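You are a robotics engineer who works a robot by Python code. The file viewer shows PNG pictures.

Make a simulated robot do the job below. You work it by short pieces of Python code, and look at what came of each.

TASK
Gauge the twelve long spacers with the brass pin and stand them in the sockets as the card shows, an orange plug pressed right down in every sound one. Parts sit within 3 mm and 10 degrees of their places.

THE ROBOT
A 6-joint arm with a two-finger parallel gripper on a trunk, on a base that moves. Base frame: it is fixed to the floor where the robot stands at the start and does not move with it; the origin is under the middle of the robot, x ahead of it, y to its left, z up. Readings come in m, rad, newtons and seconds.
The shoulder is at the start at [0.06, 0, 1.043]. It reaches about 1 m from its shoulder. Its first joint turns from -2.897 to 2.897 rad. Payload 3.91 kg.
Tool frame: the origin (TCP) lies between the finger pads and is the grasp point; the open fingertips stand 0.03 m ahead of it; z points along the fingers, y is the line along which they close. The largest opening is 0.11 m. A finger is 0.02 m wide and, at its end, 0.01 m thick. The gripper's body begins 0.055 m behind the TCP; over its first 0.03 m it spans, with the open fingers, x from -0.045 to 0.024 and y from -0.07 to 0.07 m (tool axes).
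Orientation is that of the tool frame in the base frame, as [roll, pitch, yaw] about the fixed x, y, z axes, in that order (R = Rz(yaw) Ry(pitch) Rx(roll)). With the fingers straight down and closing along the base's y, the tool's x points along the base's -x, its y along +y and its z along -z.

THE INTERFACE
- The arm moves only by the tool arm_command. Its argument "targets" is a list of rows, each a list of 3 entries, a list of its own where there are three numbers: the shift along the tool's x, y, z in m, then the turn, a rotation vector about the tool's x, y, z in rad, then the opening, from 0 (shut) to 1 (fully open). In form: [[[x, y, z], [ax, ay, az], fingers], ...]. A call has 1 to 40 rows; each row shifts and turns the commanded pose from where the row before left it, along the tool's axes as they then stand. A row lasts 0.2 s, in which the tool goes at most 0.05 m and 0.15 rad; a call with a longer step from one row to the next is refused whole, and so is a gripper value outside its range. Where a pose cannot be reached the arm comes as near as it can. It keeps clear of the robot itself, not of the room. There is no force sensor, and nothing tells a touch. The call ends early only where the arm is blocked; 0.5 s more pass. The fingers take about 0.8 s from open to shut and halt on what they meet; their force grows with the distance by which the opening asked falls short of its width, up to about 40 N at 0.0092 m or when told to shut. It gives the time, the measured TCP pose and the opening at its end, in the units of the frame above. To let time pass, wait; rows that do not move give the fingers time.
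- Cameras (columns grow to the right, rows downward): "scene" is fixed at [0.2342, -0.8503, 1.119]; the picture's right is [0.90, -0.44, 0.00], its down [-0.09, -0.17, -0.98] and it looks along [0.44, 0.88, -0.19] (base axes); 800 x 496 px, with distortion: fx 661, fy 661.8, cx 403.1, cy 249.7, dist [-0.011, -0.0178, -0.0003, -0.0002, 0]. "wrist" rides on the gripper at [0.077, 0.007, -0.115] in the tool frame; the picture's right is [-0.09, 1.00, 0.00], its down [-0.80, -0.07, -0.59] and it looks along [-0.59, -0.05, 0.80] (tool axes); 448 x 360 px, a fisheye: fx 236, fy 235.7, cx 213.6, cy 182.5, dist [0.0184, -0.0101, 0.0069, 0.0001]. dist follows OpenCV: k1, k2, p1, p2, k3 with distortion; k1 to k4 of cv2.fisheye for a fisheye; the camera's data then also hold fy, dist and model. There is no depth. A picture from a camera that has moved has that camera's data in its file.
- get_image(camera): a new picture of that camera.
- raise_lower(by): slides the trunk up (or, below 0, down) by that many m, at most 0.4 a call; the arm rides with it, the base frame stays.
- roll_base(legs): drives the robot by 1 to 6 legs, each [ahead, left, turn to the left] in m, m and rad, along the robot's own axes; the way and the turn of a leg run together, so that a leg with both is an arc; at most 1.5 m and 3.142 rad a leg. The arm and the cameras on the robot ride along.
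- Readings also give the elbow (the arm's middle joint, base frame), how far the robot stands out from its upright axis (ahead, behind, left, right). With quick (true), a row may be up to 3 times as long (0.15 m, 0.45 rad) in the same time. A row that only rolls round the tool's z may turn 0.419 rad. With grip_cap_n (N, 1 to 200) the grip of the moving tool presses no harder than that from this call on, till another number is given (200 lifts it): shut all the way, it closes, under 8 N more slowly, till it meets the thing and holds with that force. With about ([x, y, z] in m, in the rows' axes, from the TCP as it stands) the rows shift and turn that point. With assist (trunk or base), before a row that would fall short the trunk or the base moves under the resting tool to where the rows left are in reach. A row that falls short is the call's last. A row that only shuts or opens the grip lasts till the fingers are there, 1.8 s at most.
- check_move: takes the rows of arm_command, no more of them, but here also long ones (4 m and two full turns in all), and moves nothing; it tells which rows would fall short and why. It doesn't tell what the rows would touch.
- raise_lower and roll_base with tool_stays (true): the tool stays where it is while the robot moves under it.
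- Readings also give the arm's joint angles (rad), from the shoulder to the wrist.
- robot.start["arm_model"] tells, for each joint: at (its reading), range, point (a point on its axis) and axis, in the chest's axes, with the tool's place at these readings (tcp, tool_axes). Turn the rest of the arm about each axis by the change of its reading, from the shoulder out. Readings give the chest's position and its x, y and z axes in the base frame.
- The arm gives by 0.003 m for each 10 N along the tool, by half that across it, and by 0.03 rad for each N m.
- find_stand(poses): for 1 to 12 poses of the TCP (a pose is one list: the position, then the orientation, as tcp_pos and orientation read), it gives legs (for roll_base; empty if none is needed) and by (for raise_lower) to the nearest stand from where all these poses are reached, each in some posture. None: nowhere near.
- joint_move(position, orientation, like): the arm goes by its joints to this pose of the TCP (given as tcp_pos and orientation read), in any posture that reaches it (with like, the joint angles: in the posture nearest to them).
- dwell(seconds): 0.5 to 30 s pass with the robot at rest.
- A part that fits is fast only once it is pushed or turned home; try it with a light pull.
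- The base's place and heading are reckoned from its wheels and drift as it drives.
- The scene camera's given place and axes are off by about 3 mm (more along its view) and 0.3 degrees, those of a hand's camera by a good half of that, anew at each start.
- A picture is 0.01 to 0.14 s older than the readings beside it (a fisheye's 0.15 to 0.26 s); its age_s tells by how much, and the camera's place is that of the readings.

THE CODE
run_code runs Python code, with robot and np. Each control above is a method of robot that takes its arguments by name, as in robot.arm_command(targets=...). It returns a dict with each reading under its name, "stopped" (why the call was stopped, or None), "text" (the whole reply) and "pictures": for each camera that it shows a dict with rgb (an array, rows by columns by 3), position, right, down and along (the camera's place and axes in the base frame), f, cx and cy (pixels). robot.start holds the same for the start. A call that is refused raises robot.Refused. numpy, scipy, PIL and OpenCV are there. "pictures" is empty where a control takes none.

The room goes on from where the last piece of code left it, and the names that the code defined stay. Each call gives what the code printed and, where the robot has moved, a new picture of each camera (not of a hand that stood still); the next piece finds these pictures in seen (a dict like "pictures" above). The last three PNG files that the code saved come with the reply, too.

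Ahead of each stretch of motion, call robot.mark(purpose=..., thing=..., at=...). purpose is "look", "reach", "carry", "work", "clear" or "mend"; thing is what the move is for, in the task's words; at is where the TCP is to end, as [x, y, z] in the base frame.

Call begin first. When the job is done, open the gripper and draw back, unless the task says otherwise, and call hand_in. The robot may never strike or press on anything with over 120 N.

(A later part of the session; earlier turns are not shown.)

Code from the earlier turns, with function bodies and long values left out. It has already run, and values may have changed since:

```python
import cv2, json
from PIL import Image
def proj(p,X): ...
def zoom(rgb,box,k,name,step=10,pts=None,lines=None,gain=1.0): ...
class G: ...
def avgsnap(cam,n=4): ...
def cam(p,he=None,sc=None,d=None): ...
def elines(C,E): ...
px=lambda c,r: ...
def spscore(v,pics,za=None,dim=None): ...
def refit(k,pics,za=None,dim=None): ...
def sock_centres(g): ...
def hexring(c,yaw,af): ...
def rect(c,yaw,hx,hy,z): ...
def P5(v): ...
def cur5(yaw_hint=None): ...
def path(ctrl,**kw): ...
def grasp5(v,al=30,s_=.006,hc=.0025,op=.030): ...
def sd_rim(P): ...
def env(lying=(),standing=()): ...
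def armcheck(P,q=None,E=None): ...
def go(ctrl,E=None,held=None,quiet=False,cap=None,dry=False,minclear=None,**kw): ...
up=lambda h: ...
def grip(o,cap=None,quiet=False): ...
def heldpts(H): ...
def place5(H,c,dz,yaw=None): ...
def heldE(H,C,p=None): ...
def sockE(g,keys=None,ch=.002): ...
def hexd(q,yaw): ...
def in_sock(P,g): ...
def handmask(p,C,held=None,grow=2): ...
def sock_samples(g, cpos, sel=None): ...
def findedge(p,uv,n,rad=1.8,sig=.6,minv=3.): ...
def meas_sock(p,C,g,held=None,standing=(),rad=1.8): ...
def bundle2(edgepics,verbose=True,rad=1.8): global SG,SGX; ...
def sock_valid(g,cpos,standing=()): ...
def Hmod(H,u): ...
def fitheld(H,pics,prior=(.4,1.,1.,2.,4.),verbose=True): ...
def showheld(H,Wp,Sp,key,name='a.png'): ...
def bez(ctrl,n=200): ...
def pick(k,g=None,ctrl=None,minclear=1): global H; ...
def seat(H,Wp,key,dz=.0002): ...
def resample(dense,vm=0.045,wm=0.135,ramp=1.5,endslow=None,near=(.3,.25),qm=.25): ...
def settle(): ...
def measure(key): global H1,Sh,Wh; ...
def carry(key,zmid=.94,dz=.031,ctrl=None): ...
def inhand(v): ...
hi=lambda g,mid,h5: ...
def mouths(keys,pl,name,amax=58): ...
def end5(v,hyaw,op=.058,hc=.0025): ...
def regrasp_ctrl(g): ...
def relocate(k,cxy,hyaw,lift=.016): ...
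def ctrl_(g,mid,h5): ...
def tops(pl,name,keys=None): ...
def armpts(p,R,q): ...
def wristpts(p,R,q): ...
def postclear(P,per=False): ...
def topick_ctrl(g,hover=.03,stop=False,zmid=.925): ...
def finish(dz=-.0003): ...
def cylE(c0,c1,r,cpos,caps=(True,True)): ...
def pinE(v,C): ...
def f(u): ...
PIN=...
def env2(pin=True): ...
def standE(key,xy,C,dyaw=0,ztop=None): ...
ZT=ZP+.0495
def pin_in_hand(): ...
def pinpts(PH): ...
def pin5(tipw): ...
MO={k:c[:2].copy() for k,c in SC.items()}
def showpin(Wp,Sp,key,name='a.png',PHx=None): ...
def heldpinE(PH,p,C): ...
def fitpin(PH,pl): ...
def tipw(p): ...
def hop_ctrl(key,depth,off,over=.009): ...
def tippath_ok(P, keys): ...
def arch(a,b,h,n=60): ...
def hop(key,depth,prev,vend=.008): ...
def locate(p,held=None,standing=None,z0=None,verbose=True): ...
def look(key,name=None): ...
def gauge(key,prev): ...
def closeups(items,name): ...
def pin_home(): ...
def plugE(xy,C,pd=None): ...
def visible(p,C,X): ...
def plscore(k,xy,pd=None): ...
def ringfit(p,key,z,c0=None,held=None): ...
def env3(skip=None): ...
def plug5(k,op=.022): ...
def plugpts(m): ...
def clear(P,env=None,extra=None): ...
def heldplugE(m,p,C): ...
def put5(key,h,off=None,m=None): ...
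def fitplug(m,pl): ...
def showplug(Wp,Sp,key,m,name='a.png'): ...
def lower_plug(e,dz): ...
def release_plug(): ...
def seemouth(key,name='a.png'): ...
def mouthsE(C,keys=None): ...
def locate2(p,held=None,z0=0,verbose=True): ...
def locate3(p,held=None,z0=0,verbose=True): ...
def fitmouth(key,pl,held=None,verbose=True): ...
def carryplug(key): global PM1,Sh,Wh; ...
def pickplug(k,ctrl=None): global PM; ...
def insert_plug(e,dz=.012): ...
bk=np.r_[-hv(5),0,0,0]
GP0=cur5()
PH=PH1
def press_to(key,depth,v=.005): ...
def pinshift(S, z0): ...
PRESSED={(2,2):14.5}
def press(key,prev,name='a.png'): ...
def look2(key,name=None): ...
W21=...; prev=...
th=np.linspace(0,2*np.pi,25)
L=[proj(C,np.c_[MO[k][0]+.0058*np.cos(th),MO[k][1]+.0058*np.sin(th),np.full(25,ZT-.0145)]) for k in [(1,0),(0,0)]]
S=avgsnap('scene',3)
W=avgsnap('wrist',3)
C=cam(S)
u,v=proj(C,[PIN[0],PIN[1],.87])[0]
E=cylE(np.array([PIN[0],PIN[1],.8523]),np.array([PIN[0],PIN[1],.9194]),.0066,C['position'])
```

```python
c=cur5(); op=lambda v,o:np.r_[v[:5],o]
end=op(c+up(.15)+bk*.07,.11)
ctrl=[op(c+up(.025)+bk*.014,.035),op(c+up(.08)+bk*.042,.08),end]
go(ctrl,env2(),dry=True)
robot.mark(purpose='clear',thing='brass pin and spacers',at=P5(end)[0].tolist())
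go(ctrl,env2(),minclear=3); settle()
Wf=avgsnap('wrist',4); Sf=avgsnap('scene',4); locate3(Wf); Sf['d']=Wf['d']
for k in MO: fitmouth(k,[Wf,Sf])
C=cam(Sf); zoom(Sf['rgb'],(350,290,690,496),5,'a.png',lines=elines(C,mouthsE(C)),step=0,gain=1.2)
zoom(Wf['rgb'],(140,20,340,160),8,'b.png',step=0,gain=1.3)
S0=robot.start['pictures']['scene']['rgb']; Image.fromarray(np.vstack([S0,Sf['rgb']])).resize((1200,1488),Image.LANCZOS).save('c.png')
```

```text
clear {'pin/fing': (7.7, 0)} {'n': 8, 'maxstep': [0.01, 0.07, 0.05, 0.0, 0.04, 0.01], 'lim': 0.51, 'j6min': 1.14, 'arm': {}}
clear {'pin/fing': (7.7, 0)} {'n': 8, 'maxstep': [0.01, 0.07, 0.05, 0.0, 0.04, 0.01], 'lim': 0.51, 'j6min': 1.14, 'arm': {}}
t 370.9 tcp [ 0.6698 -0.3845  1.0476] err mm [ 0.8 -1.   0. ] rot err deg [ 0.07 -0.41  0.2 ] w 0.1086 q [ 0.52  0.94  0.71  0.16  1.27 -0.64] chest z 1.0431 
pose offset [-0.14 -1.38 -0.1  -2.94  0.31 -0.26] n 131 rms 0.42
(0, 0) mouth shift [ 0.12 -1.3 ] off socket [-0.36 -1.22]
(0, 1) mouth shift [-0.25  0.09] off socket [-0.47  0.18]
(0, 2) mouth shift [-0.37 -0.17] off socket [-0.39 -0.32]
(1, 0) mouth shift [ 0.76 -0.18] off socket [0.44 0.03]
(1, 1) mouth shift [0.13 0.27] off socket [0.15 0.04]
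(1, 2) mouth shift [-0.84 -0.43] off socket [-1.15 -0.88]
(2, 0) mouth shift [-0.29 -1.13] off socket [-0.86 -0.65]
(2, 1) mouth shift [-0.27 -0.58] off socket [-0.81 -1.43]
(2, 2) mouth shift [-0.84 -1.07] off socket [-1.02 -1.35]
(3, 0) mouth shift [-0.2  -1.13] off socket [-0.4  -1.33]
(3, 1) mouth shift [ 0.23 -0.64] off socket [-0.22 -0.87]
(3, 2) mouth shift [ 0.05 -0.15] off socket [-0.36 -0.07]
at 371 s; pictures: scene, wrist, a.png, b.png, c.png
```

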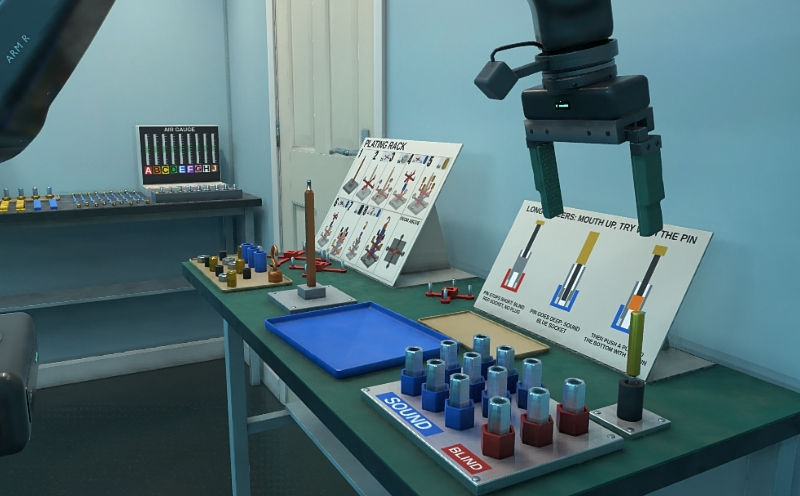

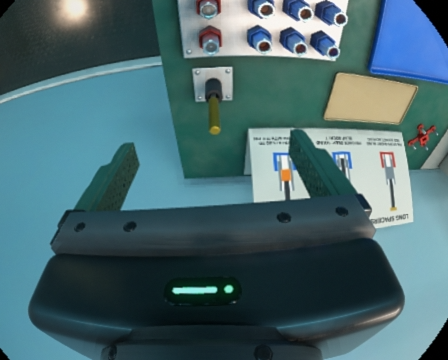

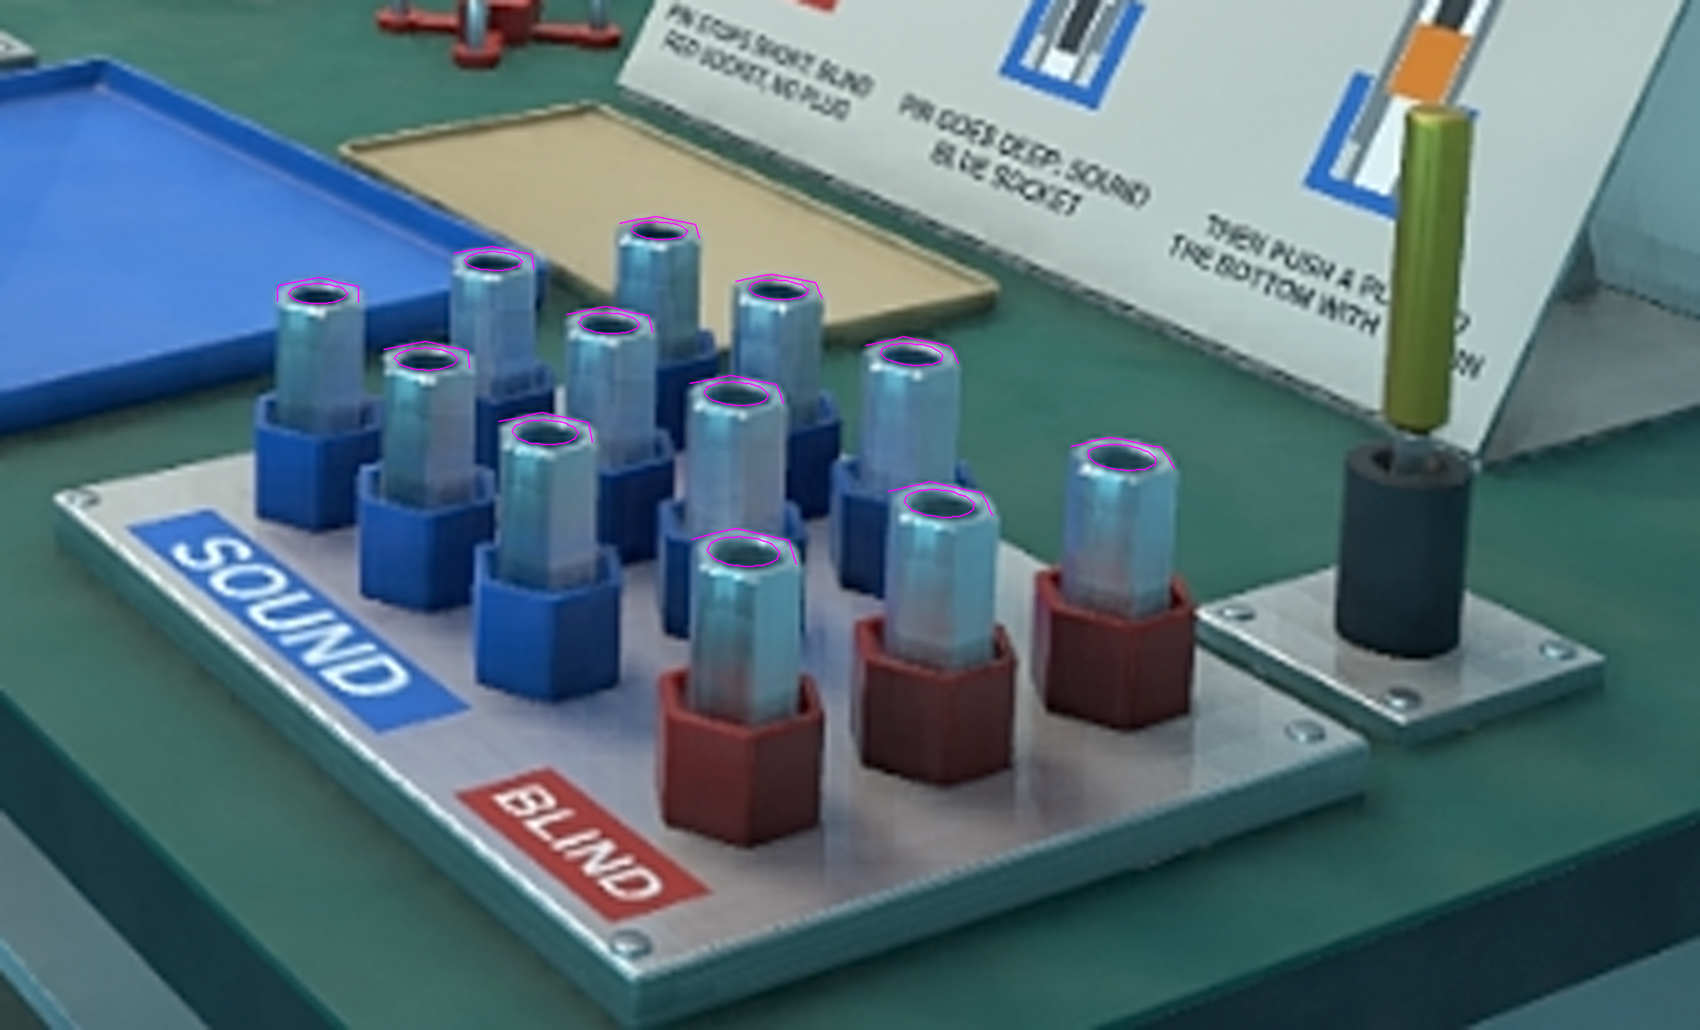

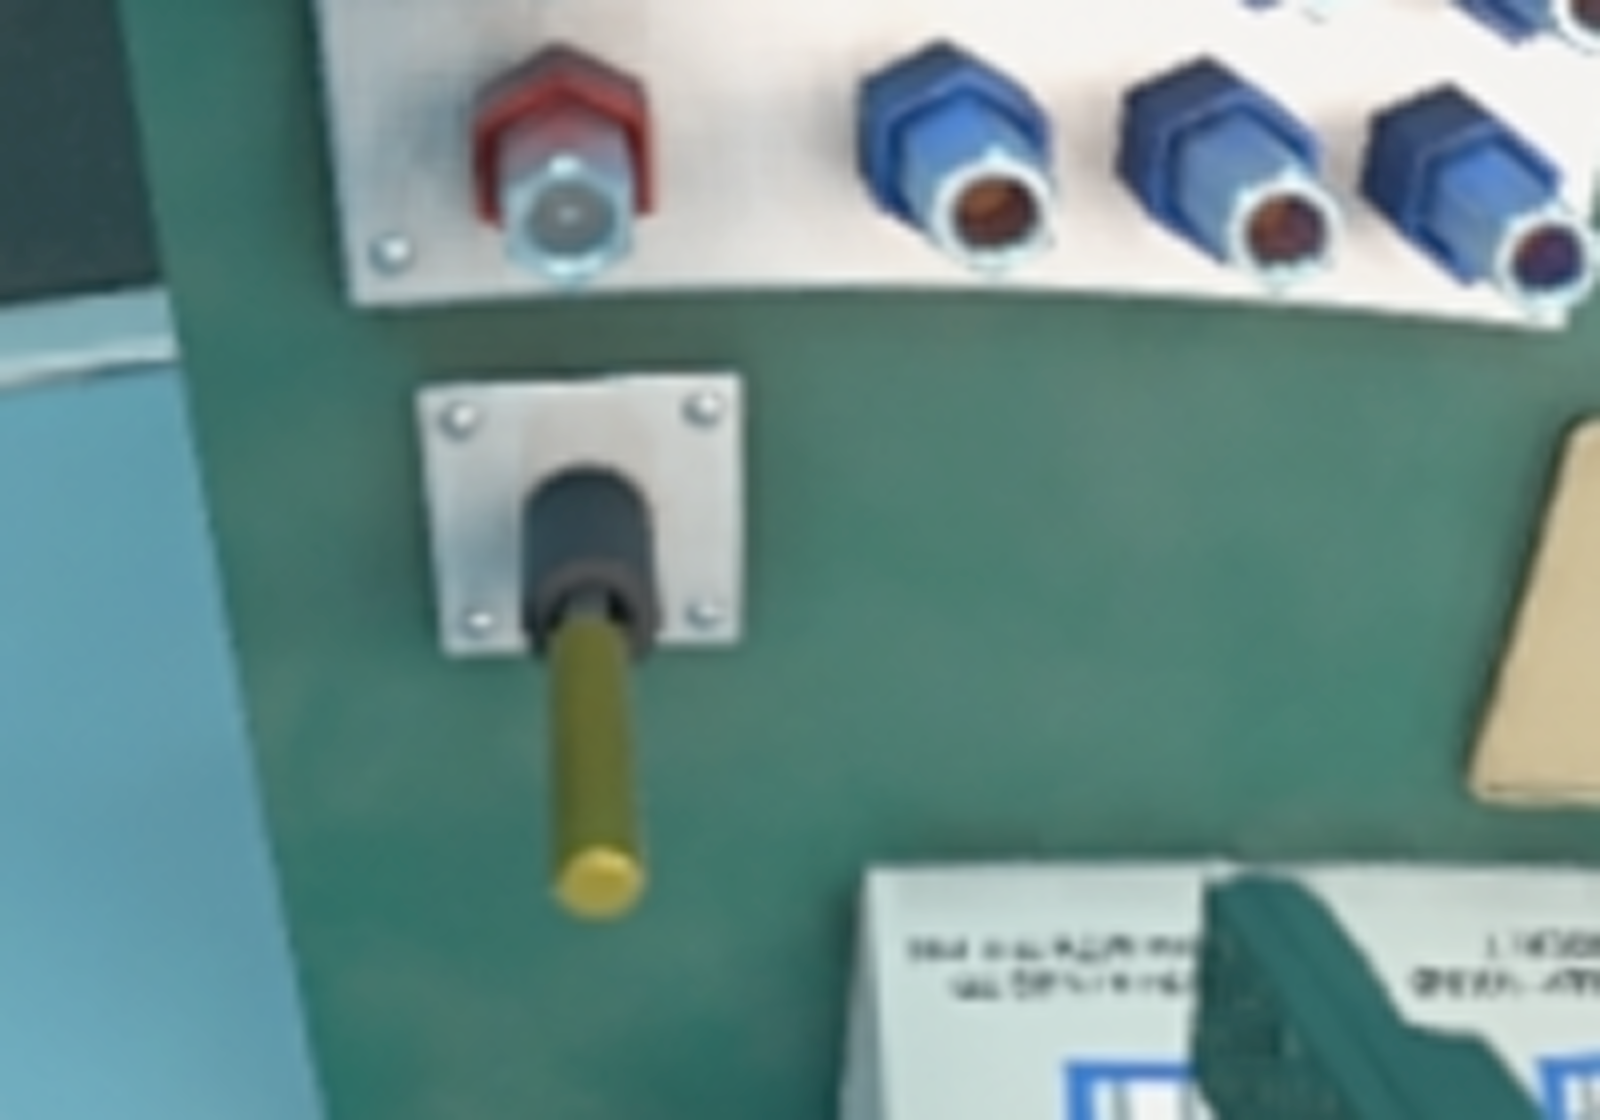

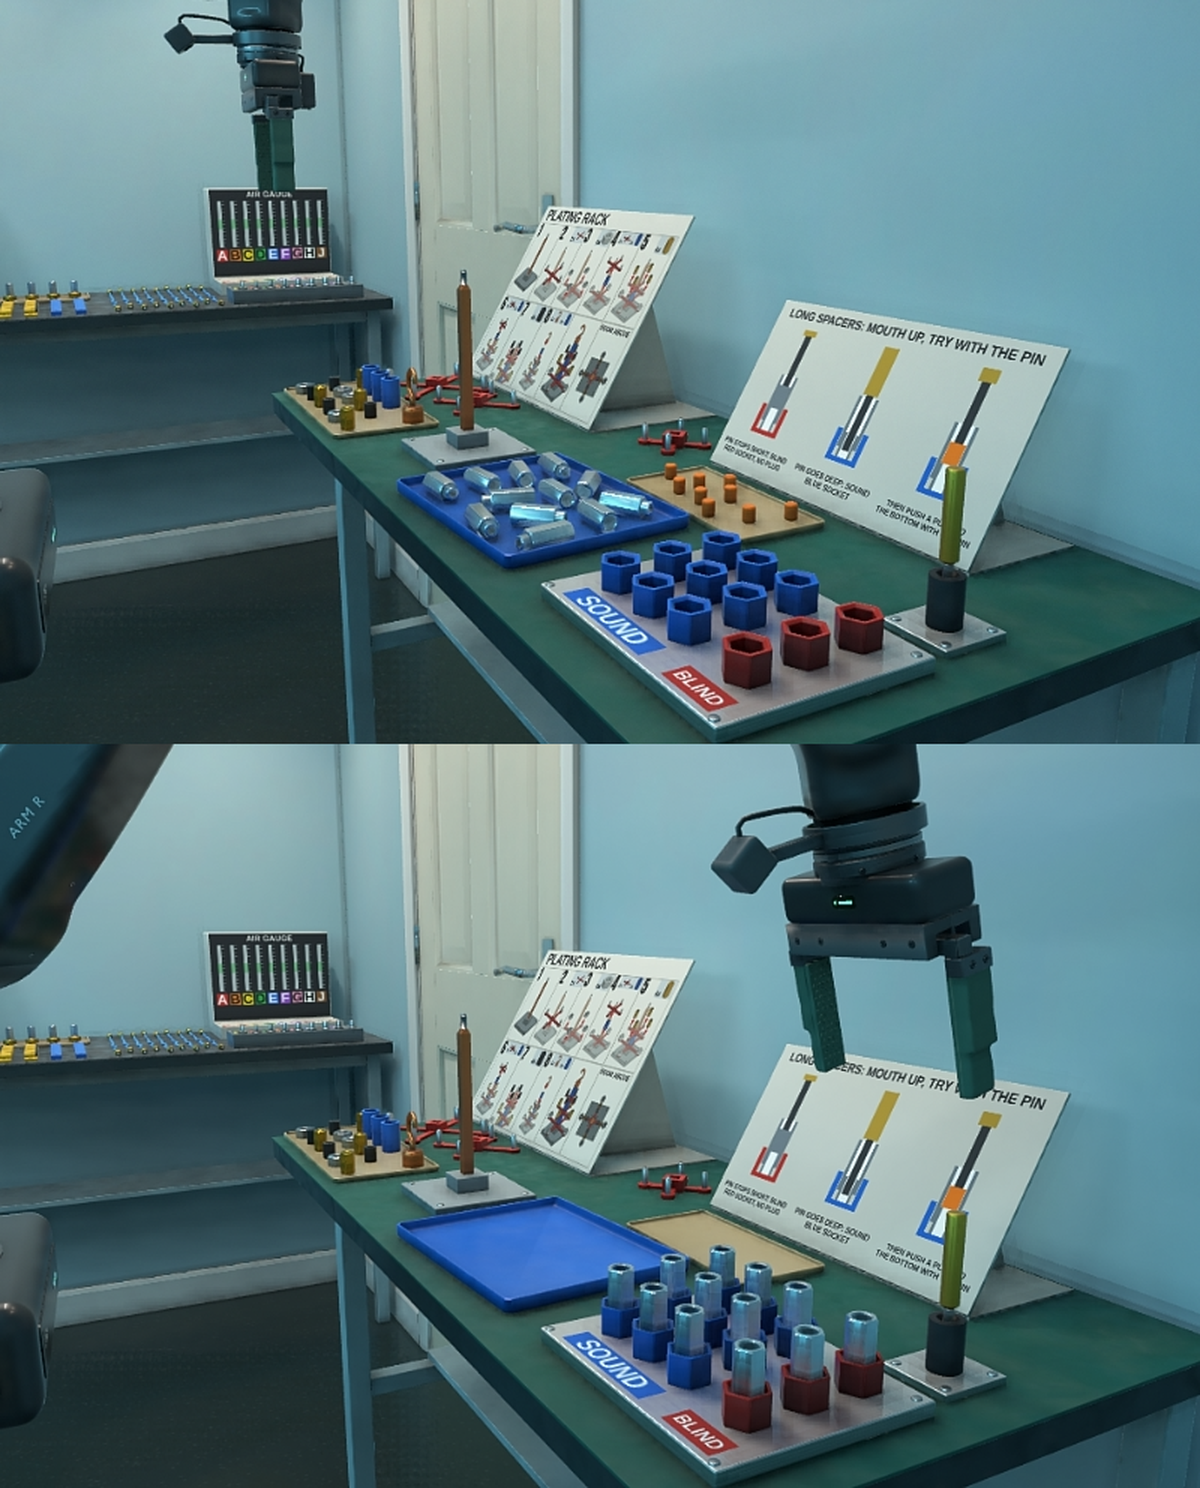

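```python
Sc=avgsnap('scene',12)
src=np.float32([[524.5,200],[713,232],[645,381],[473,306]]); dst=np.float32([[0,0],[1600,0],[1600,1000],[0,1000]])
im=cv2.warpPerspective(Sc['rgb'],cv2.getPerspectiveTransform(src,dst),(1600,1000),flags=cv2.INTER_LANCZOS4); Image.fromarray(im).save('a.png')
zoom(W['rgb'],(340,170,448,300),9,'b.png',step=0,gain=1.0);
```

```text
at 371 s; pictures: a.png, b.png
```

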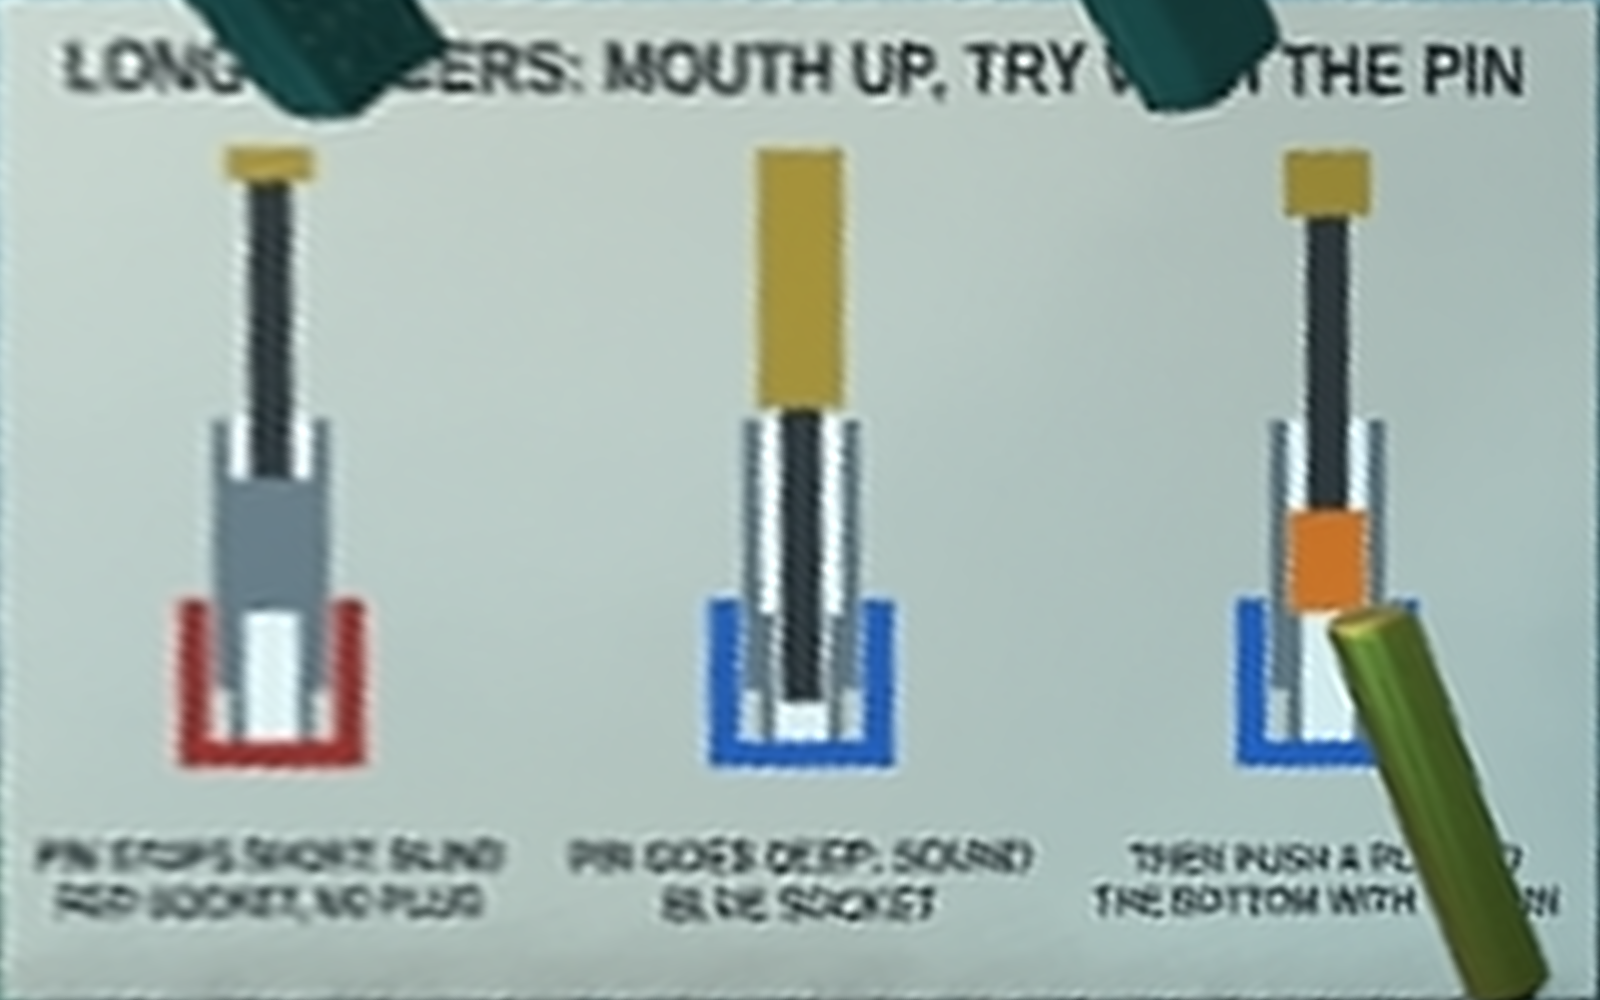

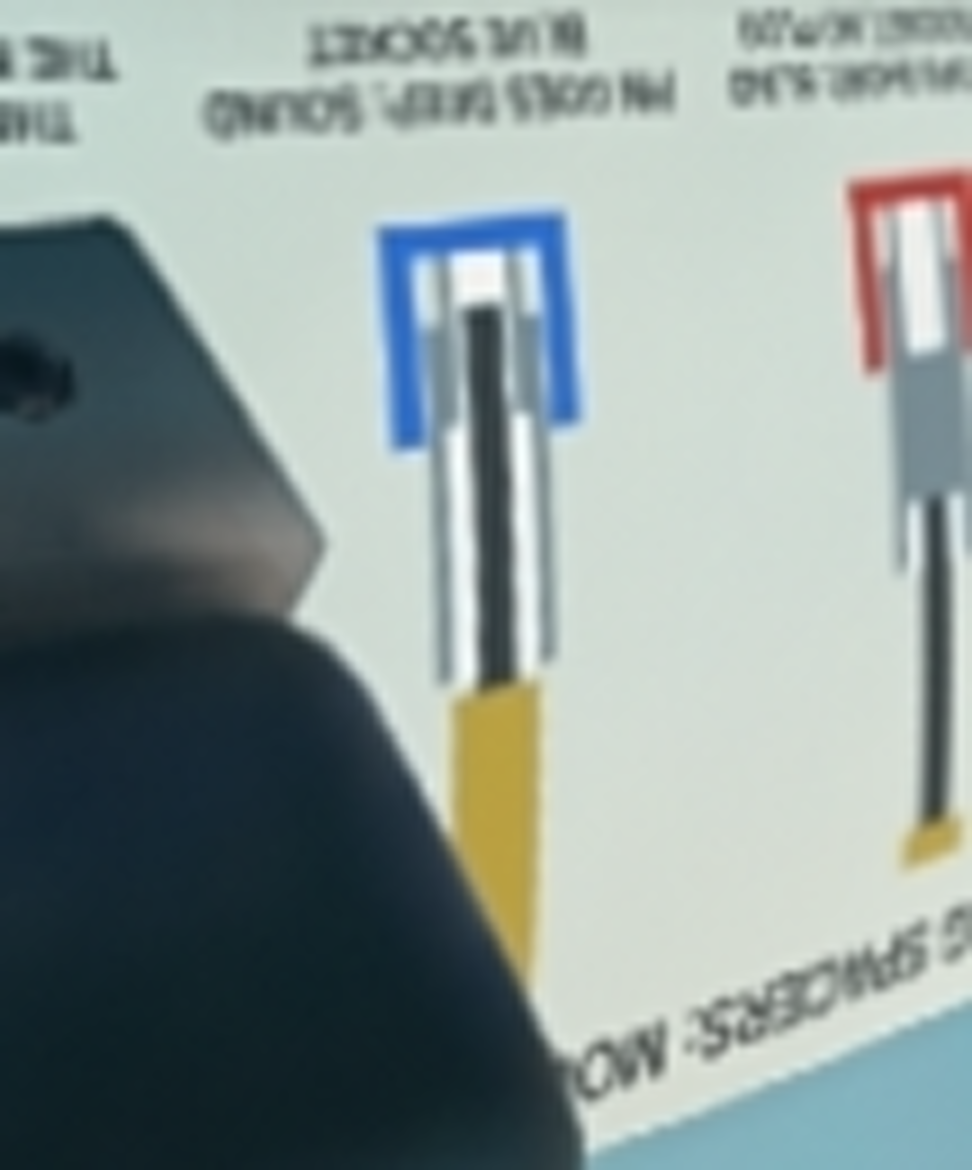

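Request:
hand_in()

```text
Handed in.
```

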